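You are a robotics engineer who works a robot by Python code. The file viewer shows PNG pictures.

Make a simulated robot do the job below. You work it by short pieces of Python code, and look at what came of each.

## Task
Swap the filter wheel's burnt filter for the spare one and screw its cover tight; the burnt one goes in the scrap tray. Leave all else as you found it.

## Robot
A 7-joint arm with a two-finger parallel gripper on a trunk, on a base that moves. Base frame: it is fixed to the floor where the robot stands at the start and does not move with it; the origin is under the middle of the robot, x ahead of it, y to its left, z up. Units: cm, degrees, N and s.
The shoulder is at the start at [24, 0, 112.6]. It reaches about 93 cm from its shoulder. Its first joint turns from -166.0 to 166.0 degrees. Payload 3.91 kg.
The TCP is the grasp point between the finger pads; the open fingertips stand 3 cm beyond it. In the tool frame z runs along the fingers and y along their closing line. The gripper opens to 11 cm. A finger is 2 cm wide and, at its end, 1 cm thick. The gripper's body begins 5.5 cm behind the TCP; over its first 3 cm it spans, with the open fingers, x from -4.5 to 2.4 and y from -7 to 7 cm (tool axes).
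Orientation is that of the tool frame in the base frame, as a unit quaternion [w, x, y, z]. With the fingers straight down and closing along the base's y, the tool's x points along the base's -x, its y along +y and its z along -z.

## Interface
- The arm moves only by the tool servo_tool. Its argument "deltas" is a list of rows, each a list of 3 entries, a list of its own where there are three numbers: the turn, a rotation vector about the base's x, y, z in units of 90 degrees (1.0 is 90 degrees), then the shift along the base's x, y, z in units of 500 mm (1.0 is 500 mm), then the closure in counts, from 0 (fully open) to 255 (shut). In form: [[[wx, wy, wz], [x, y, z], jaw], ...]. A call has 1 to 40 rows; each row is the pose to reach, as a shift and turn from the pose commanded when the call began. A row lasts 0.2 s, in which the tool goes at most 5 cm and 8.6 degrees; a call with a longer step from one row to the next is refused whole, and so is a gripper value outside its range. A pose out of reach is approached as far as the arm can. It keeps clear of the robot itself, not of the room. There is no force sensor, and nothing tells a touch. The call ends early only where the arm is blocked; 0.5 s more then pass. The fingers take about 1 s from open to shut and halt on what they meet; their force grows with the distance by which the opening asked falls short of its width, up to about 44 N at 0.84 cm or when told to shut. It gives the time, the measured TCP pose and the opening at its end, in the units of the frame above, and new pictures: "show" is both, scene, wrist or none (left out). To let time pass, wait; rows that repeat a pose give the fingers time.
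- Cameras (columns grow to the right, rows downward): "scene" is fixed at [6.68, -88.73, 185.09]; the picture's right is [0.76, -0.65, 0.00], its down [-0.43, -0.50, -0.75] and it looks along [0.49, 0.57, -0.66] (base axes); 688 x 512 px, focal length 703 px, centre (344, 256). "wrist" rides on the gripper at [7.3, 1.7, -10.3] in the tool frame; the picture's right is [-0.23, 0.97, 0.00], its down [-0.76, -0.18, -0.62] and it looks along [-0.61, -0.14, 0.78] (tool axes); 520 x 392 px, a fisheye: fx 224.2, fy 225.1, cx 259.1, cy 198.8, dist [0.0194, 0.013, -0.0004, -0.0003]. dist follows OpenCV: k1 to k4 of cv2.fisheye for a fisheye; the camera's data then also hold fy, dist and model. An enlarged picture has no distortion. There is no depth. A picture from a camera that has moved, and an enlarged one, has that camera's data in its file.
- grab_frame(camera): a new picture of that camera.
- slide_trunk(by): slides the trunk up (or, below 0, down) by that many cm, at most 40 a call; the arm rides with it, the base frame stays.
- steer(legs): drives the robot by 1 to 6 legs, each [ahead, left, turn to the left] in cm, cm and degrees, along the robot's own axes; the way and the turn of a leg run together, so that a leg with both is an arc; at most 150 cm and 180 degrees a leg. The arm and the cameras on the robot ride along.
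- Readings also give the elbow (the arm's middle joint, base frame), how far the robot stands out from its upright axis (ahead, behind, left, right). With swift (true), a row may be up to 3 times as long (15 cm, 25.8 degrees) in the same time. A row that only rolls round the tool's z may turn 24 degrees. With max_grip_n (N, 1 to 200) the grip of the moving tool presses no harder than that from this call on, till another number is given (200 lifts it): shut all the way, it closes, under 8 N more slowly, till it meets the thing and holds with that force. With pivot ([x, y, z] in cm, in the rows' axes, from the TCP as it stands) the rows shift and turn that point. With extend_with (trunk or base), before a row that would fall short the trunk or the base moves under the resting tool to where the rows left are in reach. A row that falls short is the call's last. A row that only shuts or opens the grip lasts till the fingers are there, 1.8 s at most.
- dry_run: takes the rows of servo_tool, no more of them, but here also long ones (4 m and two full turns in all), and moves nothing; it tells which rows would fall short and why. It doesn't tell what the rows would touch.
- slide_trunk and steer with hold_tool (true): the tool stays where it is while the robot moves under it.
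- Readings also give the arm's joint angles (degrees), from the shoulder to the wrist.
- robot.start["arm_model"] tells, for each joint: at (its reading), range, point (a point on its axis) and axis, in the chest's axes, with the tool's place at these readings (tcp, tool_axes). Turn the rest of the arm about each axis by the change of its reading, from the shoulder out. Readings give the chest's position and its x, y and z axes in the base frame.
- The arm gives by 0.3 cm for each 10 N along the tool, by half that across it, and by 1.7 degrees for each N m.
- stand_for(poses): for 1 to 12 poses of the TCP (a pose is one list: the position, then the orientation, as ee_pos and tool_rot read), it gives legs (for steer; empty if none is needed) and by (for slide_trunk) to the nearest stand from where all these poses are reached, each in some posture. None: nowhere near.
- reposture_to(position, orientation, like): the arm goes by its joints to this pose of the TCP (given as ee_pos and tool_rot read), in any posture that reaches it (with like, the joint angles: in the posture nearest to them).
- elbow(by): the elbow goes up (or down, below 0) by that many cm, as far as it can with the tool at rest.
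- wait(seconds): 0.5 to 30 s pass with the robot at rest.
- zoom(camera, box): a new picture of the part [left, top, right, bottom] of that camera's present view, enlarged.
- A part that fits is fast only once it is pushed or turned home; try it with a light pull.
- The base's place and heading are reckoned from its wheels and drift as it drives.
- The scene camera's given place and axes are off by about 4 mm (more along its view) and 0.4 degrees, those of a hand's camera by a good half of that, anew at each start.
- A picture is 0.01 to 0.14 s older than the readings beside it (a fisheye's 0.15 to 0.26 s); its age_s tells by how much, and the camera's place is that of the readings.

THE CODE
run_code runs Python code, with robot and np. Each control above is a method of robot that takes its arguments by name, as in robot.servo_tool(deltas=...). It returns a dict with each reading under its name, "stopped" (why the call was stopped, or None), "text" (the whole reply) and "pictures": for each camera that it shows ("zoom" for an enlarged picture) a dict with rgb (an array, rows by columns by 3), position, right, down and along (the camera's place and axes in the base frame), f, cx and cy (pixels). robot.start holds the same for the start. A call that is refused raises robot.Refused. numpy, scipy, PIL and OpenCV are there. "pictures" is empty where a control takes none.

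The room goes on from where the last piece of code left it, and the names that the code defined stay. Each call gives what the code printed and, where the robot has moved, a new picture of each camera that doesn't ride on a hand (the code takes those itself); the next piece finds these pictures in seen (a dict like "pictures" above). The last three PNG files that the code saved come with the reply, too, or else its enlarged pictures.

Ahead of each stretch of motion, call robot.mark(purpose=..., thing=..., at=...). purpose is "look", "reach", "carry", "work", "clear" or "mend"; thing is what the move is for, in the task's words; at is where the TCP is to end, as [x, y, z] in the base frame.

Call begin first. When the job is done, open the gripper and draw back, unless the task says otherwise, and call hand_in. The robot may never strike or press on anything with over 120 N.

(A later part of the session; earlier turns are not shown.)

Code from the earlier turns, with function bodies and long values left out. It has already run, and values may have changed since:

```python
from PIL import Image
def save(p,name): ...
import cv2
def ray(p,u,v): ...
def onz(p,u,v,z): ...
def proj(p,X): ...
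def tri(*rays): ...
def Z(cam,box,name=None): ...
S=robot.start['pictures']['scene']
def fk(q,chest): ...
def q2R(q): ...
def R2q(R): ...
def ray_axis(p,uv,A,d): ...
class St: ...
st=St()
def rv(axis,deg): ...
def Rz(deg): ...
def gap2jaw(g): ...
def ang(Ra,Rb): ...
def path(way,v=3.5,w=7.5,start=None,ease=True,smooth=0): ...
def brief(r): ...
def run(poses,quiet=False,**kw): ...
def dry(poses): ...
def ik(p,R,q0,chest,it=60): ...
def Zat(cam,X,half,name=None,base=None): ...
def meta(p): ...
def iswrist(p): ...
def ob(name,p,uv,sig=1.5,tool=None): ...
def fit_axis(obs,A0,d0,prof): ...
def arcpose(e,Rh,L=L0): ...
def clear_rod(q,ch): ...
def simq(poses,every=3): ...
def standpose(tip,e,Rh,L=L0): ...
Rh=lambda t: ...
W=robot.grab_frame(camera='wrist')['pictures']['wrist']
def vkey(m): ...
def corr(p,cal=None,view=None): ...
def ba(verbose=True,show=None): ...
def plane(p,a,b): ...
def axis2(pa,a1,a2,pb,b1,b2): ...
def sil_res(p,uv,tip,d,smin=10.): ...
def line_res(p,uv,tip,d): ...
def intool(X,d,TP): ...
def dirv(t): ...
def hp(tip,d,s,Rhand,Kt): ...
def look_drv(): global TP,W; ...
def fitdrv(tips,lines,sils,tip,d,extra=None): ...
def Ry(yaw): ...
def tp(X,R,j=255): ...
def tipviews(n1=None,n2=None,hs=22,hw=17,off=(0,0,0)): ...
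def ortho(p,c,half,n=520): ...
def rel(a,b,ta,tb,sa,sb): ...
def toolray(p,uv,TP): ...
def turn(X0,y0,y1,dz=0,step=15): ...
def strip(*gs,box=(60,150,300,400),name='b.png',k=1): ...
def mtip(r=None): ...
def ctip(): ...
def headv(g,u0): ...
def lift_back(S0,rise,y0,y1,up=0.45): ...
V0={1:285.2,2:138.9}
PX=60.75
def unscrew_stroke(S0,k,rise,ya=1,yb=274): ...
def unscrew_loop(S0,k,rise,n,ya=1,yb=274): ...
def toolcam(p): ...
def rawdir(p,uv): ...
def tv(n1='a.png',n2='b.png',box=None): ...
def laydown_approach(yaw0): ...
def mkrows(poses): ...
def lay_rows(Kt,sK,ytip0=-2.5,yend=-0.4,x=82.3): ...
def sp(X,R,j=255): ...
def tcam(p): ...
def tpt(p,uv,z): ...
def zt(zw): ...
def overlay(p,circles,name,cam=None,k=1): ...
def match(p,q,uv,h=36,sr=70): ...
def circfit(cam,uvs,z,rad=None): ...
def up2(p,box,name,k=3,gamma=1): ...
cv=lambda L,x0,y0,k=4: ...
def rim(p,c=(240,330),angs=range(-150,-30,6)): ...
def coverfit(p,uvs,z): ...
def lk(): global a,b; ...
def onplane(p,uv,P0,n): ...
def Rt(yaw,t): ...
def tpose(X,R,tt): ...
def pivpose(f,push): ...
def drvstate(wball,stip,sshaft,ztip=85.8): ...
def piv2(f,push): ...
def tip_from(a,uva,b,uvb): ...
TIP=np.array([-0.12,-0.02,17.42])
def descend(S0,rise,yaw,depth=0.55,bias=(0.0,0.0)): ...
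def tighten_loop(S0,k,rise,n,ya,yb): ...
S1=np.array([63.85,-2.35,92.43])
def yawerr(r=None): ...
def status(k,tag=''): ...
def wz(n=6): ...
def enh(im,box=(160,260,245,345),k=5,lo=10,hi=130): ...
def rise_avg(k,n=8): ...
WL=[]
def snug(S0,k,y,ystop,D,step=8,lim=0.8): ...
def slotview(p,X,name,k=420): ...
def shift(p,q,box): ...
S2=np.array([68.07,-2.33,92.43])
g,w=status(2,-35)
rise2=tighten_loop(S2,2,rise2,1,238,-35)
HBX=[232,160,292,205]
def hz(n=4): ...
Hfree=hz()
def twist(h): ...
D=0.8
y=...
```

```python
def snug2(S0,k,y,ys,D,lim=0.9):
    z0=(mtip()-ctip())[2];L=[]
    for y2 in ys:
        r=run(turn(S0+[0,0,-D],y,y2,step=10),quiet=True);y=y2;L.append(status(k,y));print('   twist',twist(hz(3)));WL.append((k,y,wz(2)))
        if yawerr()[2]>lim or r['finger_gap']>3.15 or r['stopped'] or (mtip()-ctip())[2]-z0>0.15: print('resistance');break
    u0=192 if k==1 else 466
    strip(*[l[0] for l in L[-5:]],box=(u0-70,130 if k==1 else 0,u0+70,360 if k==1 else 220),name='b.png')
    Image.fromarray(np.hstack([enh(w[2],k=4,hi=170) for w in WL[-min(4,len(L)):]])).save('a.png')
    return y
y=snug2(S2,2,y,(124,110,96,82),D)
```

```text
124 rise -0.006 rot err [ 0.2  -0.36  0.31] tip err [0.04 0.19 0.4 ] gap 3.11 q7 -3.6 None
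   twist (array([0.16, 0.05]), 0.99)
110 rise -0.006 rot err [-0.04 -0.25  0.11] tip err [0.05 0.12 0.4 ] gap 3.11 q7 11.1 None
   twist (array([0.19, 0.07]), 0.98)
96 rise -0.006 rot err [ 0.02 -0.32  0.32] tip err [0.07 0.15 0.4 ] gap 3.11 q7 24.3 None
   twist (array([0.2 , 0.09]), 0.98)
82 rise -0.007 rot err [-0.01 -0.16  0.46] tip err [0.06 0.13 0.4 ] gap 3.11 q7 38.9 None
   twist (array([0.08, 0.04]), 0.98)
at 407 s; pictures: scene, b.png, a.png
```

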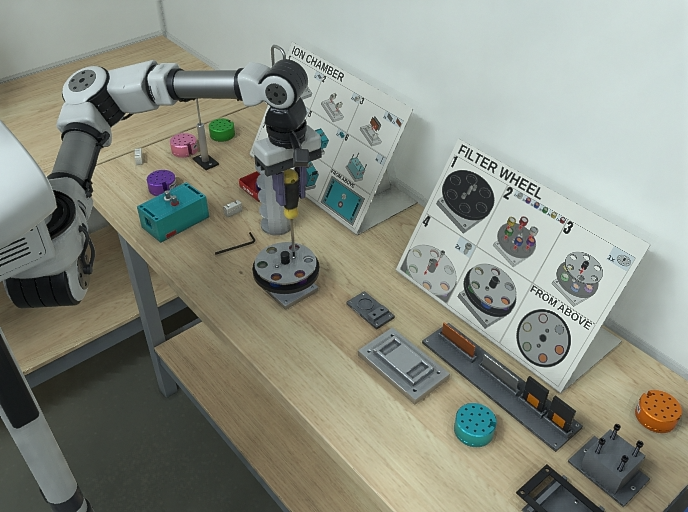

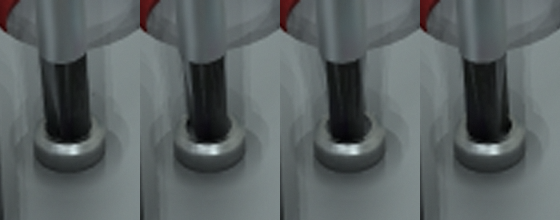

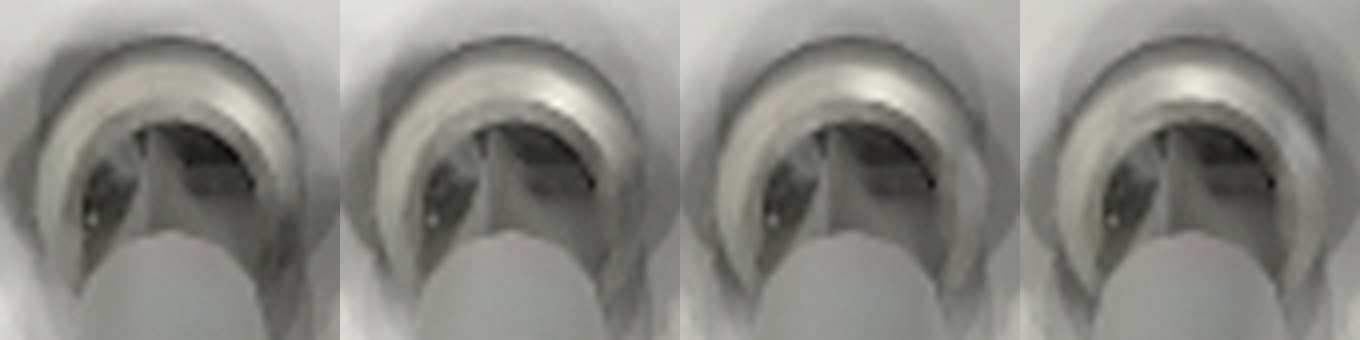

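```python
y=snug2(S2,2,y,(70,58,46,34),D)
```

```text
70 rise -0.007 rot err [ 0.17 -0.44  0.3 ] tip err [0.12 0.13 0.4 ] gap 3.11 q7 50.4 None
   twist (array([0.04, 0.02]), 0.98)
58 rise -0.008 rot err [ 0.11 -0.2   0.67] tip err [-0.08  0.09  0.45] gap 3.11 q7 62.8 None
   twist (array([-0.08, -0.02]), 0.98)
46 rise -0.008 rot err [ 0.03 -0.36  0.52] tip err [-0.    0.04  0.45] gap 3.11 q7 74.4 None
   twist (array([0.12, 0.08]), 0.97)
34 rise -0.009 rot err [-0.04 -0.25  0.66] tip err [-0.02  0.04  0.36] gap 3.11 q7 85.8 None
   twist (array([0.15, 0.11]), 0.98)
at 411 s; pictures: scene, b.png, a.png
```

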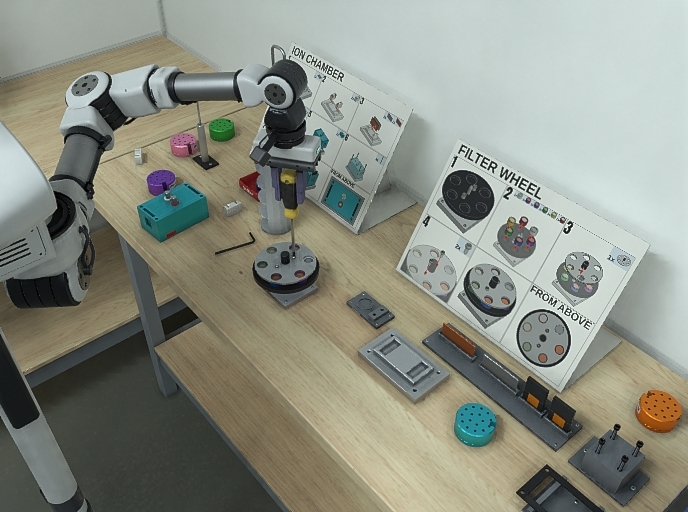

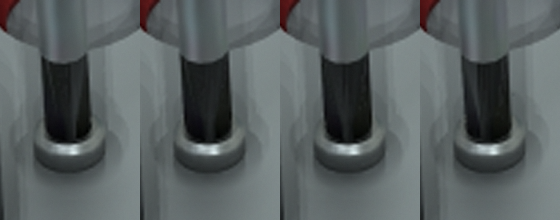

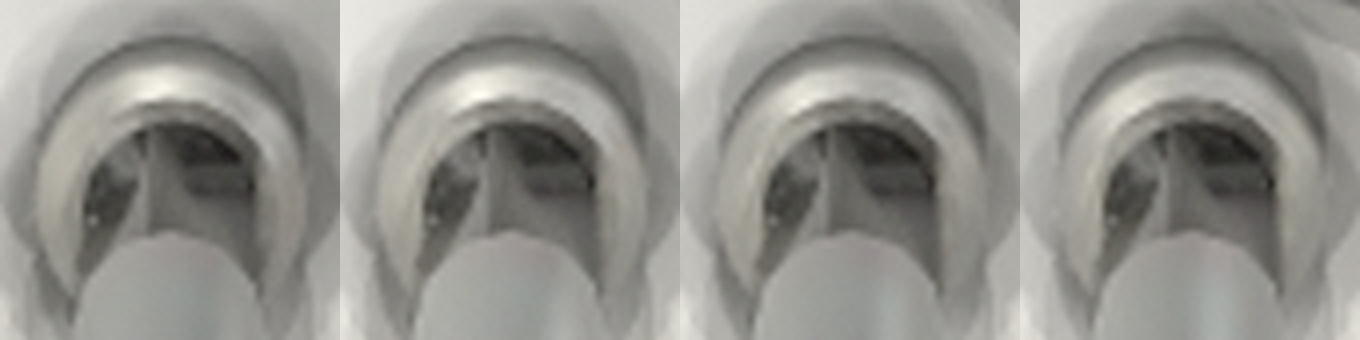

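```python
robot.mark(purpose='work',thing='near cover screw, final tightening',at=tp(S1,Ry(-8))[0].tolist())
c=ctip()
r=run([tp(c+[0,0,h],st.R) for h in (.6,1.4,2.3,3.1)],quiet=True)
a,b=tv();im2=slotview(a,S2,None);print('far lifted',rise_avg(2,2))
P=path([tp([67.6,-2.34,95.4],Ry(33)),tp([64.3,-2.35,95.4],Ry(29)),tp(S1+[0,0,2.3],Ry(28)),tp(S1+[0,0,.45],Ry(28))],v=1.3,smooth=.4)
r=run(P,quiet=True)
a,b=tv();Image.fromarray(im2).save('c.png')
```

```text
mtip [68.23 -2.34 94.73] err [ 0.16 -0.01  0.  ]
far lifted 0.011878830317116663
mtip [63.95 -2.21 92.79] err [ 0.1   0.14 -0.09]
at 414 s; pictures: scene, a.png, b.png, c.png
```

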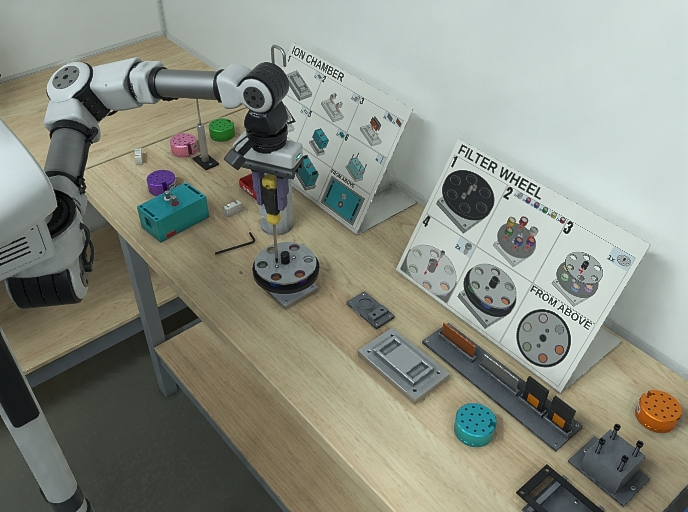

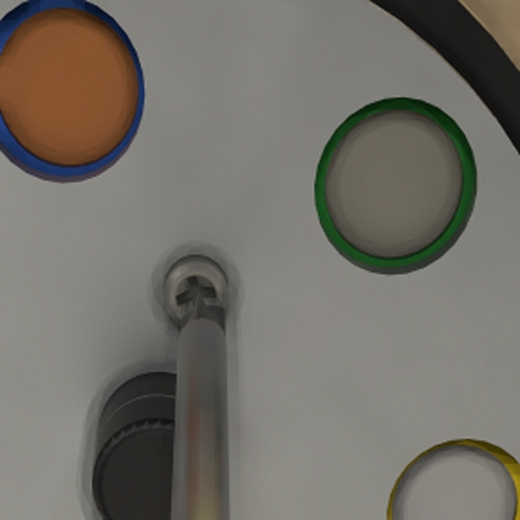

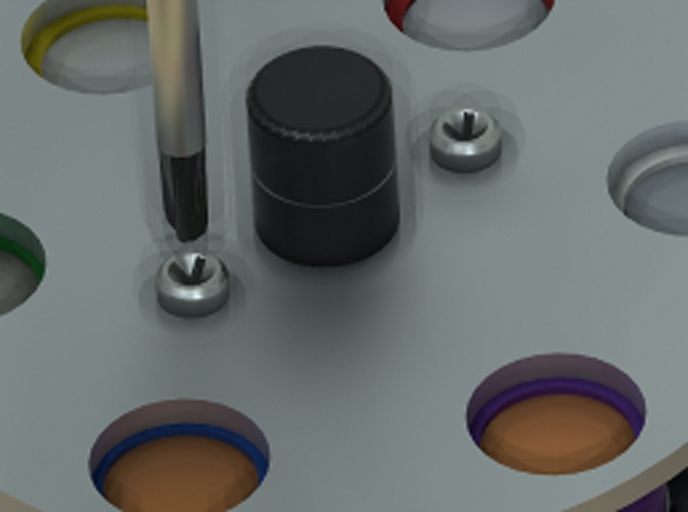

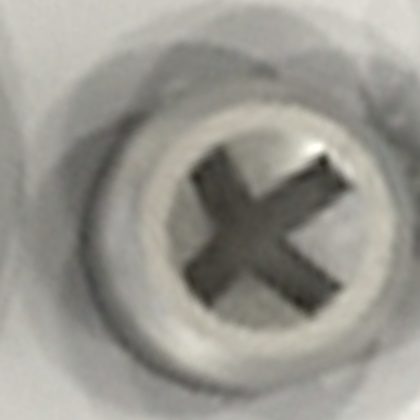

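```python
D=0.8
r=run(descend(S1,0.0,28,depth=D,bias=(0.02,-0.02)),quiet=True)
status(1,28)
y=snug2(S1,1,28,(10,-7),D)
```

```text
28 rise -0.004 rot err [ 0.36 -0.5   0.24] tip err [ 0.13 -0.02  0.29] gap 3.11 q7 88.4 None
10 rise -0.004 rot err [ 0.25 -0.21  0.44] tip err [0.   0.03 0.33] gap 3.11 q7 105.6 None
   twist (array([0.03, 0.11]), 0.88)
-7 rise -0.005 rot err [-0.02 -0.34  0.46] tip err [0.15 0.02 0.36] gap 3.11 q7 123.2 None
   twist (array([0.05, 0.06]), 0.85)
at 417 s; pictures: scene, b.png, a.png
```

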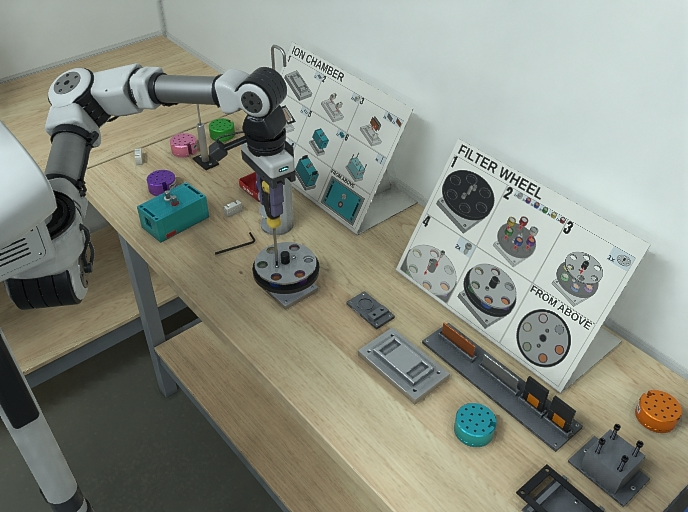

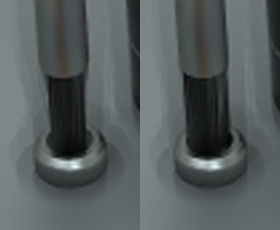

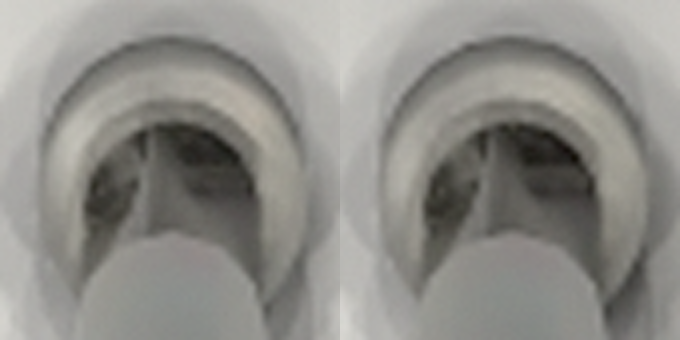

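```python
robot.mark(purpose='carry',thing='screwdriver, back to its place',at=[82.3,-17,88.3])
c=ctip()
way=[tp([c[0],c[1],93.6],st.R),tp([c[0],c[1]-.3,96],Ry(0)),tp([70,-5.5,96.3],Ry(35)),tp([77.5,-5.5,93.5],rv([1,0,0],10)@Ry(65)),tp([82.3,-3,87],rv([1,0,0],24)@Ry(87)),tp([82.35,-2.4,85.1],Rh(25))]
P=path(way,v=2.6,w=8,smooth=.5);simq(P);print(np.array([p+R@TIP for p,R,j in P]));rr_=dry(P)
if 'every row is in reach' in rr_['text']:
    r=run(P)
    g=Zat('scene',[82.3,-6,92],55,'b.png',S);print(mtip(),proj(corr(g),mtip()))
    b=Z('scene',[248,238,324,296],'a.png')
```

```text
0 [ 63.73  -2.32 109.91] [-58. 104.  70. 117.  68. 100. 124.] elb [ 45.06  27.7  122.75] rod 18.8  0.00
3 [ 65.48  -3.46 113.51] [-55. 110.  70. 110.  64. 100. 109.] elb [ 45.68  25.74 126.06] rod 18.5  0.00
6 [ 69.49  -5.36 113.67] [-50. 114.  76. 102.  64.  97.  90.] elb [ 47.61  22.77 127.98] rod 16.9  0.00
9 [ 74.75  -7.53 111.74] [-39. 117.  87.  92.  67.  97.  72.] elb [ 50.94  17.44 129.36] rod 15.8  0.00
12 [ 79.37  -9.25 107.52] [-27. 117.  99.  82.  72.  97.  55.] elb [ 54.4   11.59 128.4 ] rod 15.6  0.00
15 [ 82.31 -10.01 101.69] [-17. 113. 109.  74.  78.  98.  41.] elb [ 57.08   6.87 125.45] rod 16.7  0.00
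16 [ 82.33  -9.87 100.84] [-17. 112. 110.  74.  78.  98.  39.] elb [ 57.21   6.86 125.1 ] rod 16.6  0.00
[[63.85 -2.35 92.49]
 [63.85 -2.45 94.33]
 [64.31 -2.85 95.94]
 [65.6  -3.46 96.09]
 [66.93 -4.08 96.15]
 [68.26 -4.69 96.21]
 [69.6  -5.31 96.25]
 [71.35 -5.5  95.8 ]
 [73.23 -5.5  95.1 ]
 [75.02 -5.49 94.44]
 [76.71 -5.49 93.79]
 [78.25 -5.15 92.55]
 [79.62 -4.46 90.78]
 [80.88 -3.8  89.07]
 [81.96 -3.13 87.41]
 [82.33 -2.65 85.9 ]
 [82.35 -2.4  85.1 ]]
every row is in reach
t 421.3 pos [82.37, -9.96, 100.91] cmd [ 82.33  -9.87 100.84] angerr 0.26 gap 3.11 q [-18.1, 110.0, 106.6, 74.8, 81.6, 99.9, 38.6] elbow [57.47, 7.16, 124.02] stopped None
[82.43 -2.47 85.18] [259.69 340.15]
at 421 s; pictures: scene, b.png, a.png
```

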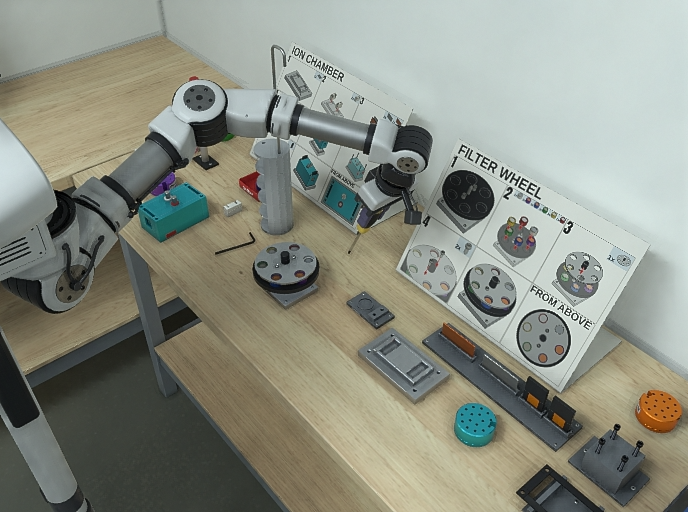

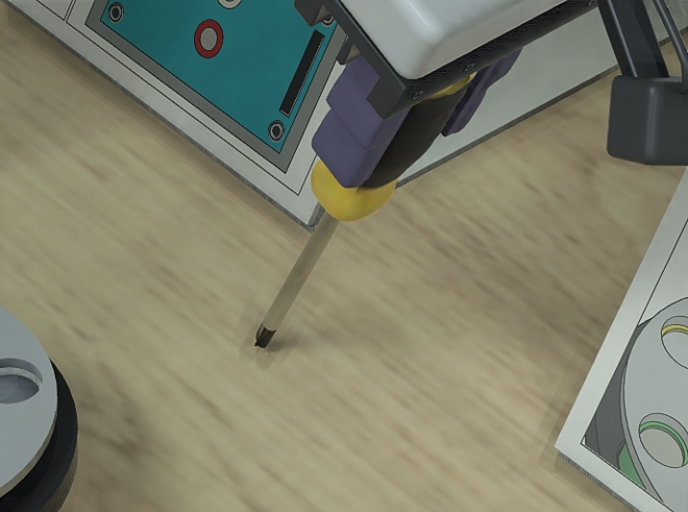

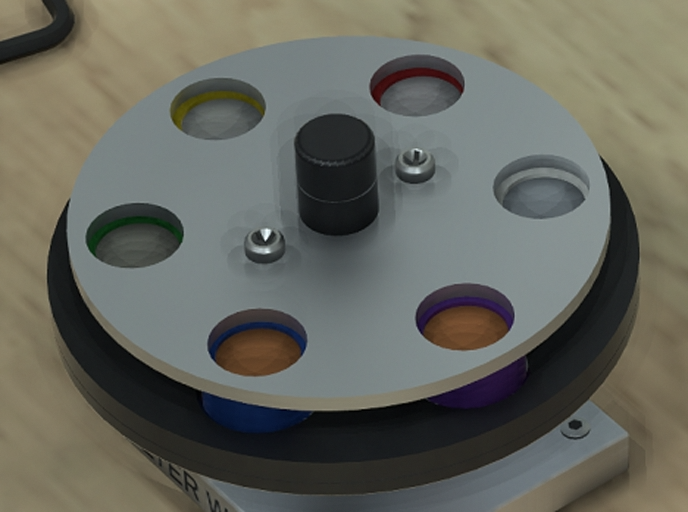

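```python
way=lay_rows(np.array([-0.38,0,0.7]),16.72,ytip0=-2.4,yend=-0.4)
P=[(st.p,st.R,255)]*3+path(way,v=1.4)
print(way[-1][0])
r=run(P,max_grip_n=5)
look_drv();save(W,'a.png')
g=Zat('scene',[82.3,-10,88],55,'b.png',S)
```

```text
[ 82.3  -17.51  88.32]
t 425.0 pos [82.27, -17.52, 88.22] cmd [ 82.3  -17.51  88.32] angerr 0.09 gap 3.18 q [-9.1, 97.9, 110.6, 68.8, 85.8, 90.8, 32.5] elbow [59.4, 2.19, 116.44] stopped None
at 425 s; pictures: scene, a.png, b.png
```

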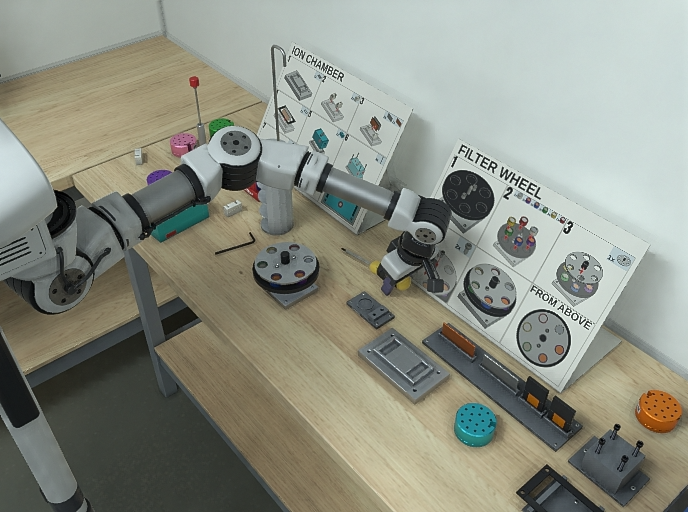

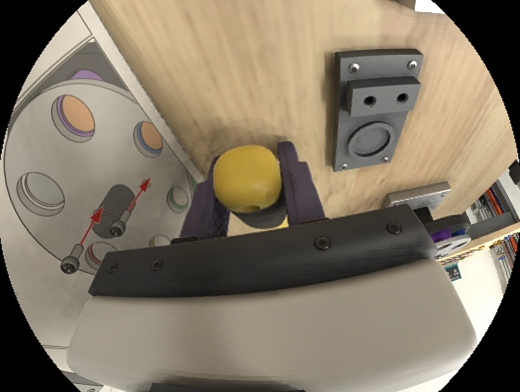

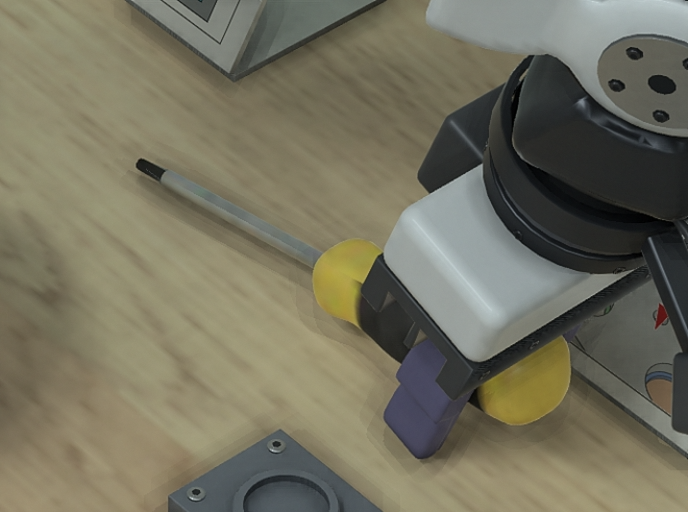

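```python
END=np.array([74,-20,108.])
robot.mark(purpose='clear',thing='screwdriver',at=END.tolist())
j=gap2jaw(4.3)
way=[(st.p-7*st.R[:,2],st.R,gap2jaw(4.7)),(END,Rh(8),0)]
r=run([(st.p,st.R,j)]+path(way,start=(st.p,st.R,j),v=2.8,smooth=.8),max_grip_n=200)
r=robot.wait(seconds=1.0);print(r['finger_gap'],r['robot x, y, heading'])
F=robot.grab_frame(camera='scene')['pictures']['scene']
dd=np.abs(cv2.GaussianBlur(F['rgb'].astype(np.float32),(0,0),1)-cv2.GaussianBlur(S['rgb'].astype(np.float32),(0,0),1)).max(2)
Image.fromarray(np.clip(dd*4,0,255).astype(np.uint8)).save('c.png')
a=Z('scene',[240,225,420,335],'a.png');b=Z('scene',[228,160,288,210],'b.png')
print('heads',rise_avg(1,2),rise_avg(2,2))
```

```text
t 428.3 pos [74.11, -19.83, 108.01] cmd [ 74. -20. 108.] angerr 0.27 gap 11.0 q [-21.1, 113.4, 91.6, 86.9, 70.0, 97.2, 24.7] elbow [55.96, 8.46, 126.67] stopped None
11.0 [-0.28, 0.15, 0.1]
heads 0.015006923332135677 0.013353384227909763
at 429 s; pictures: scene, c.png, a.png, b.png
```

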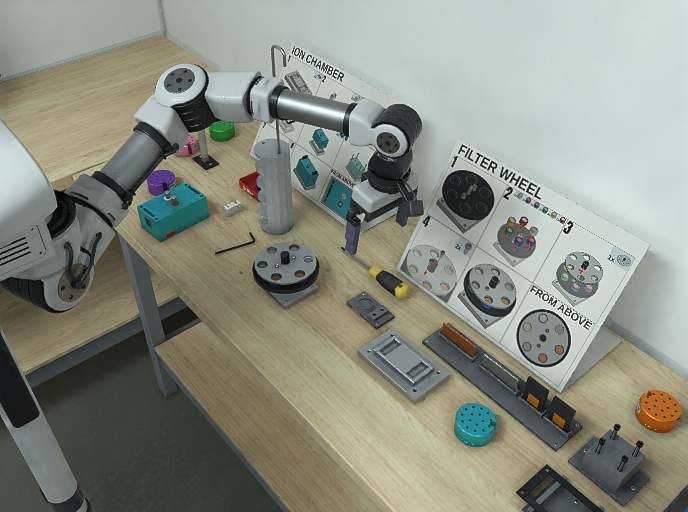

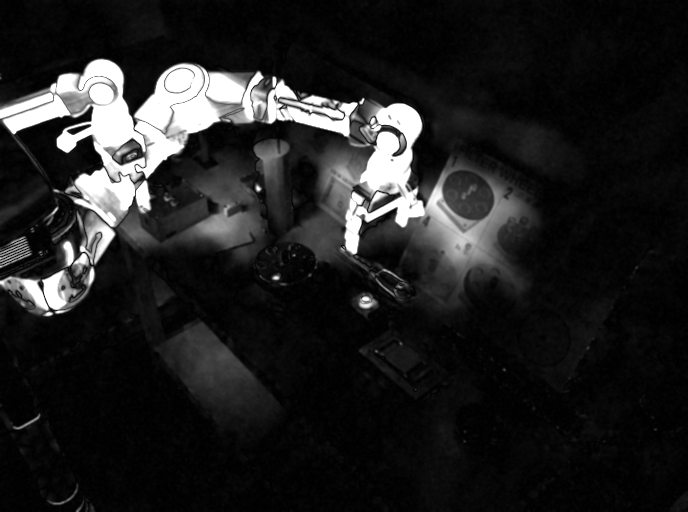

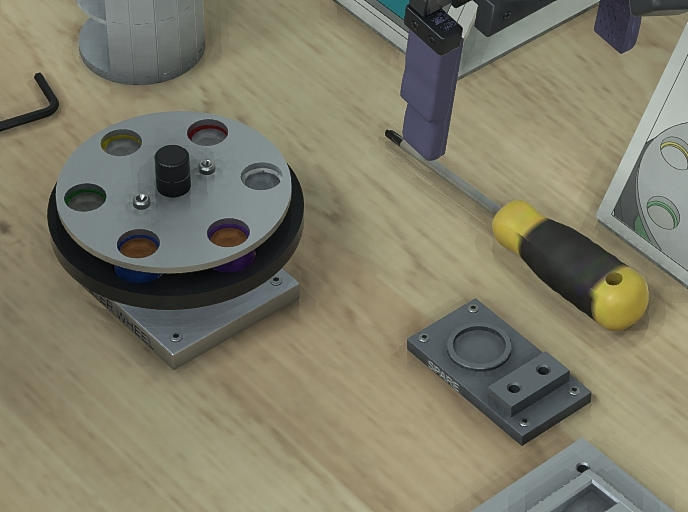

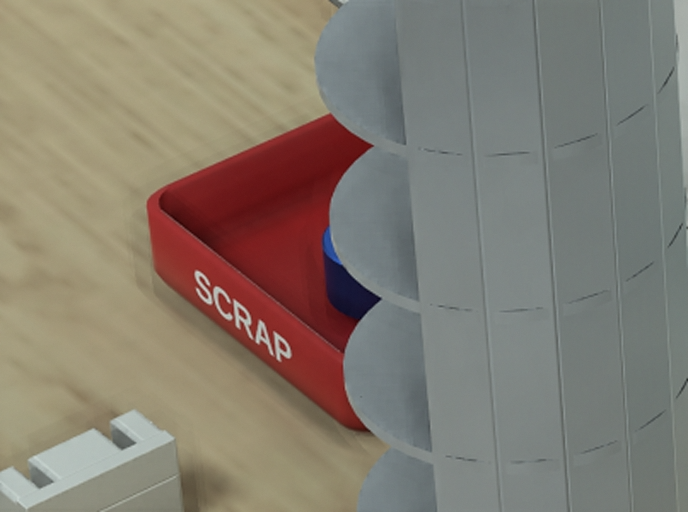

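Request:
hand_in()

```text
Handed in.
```

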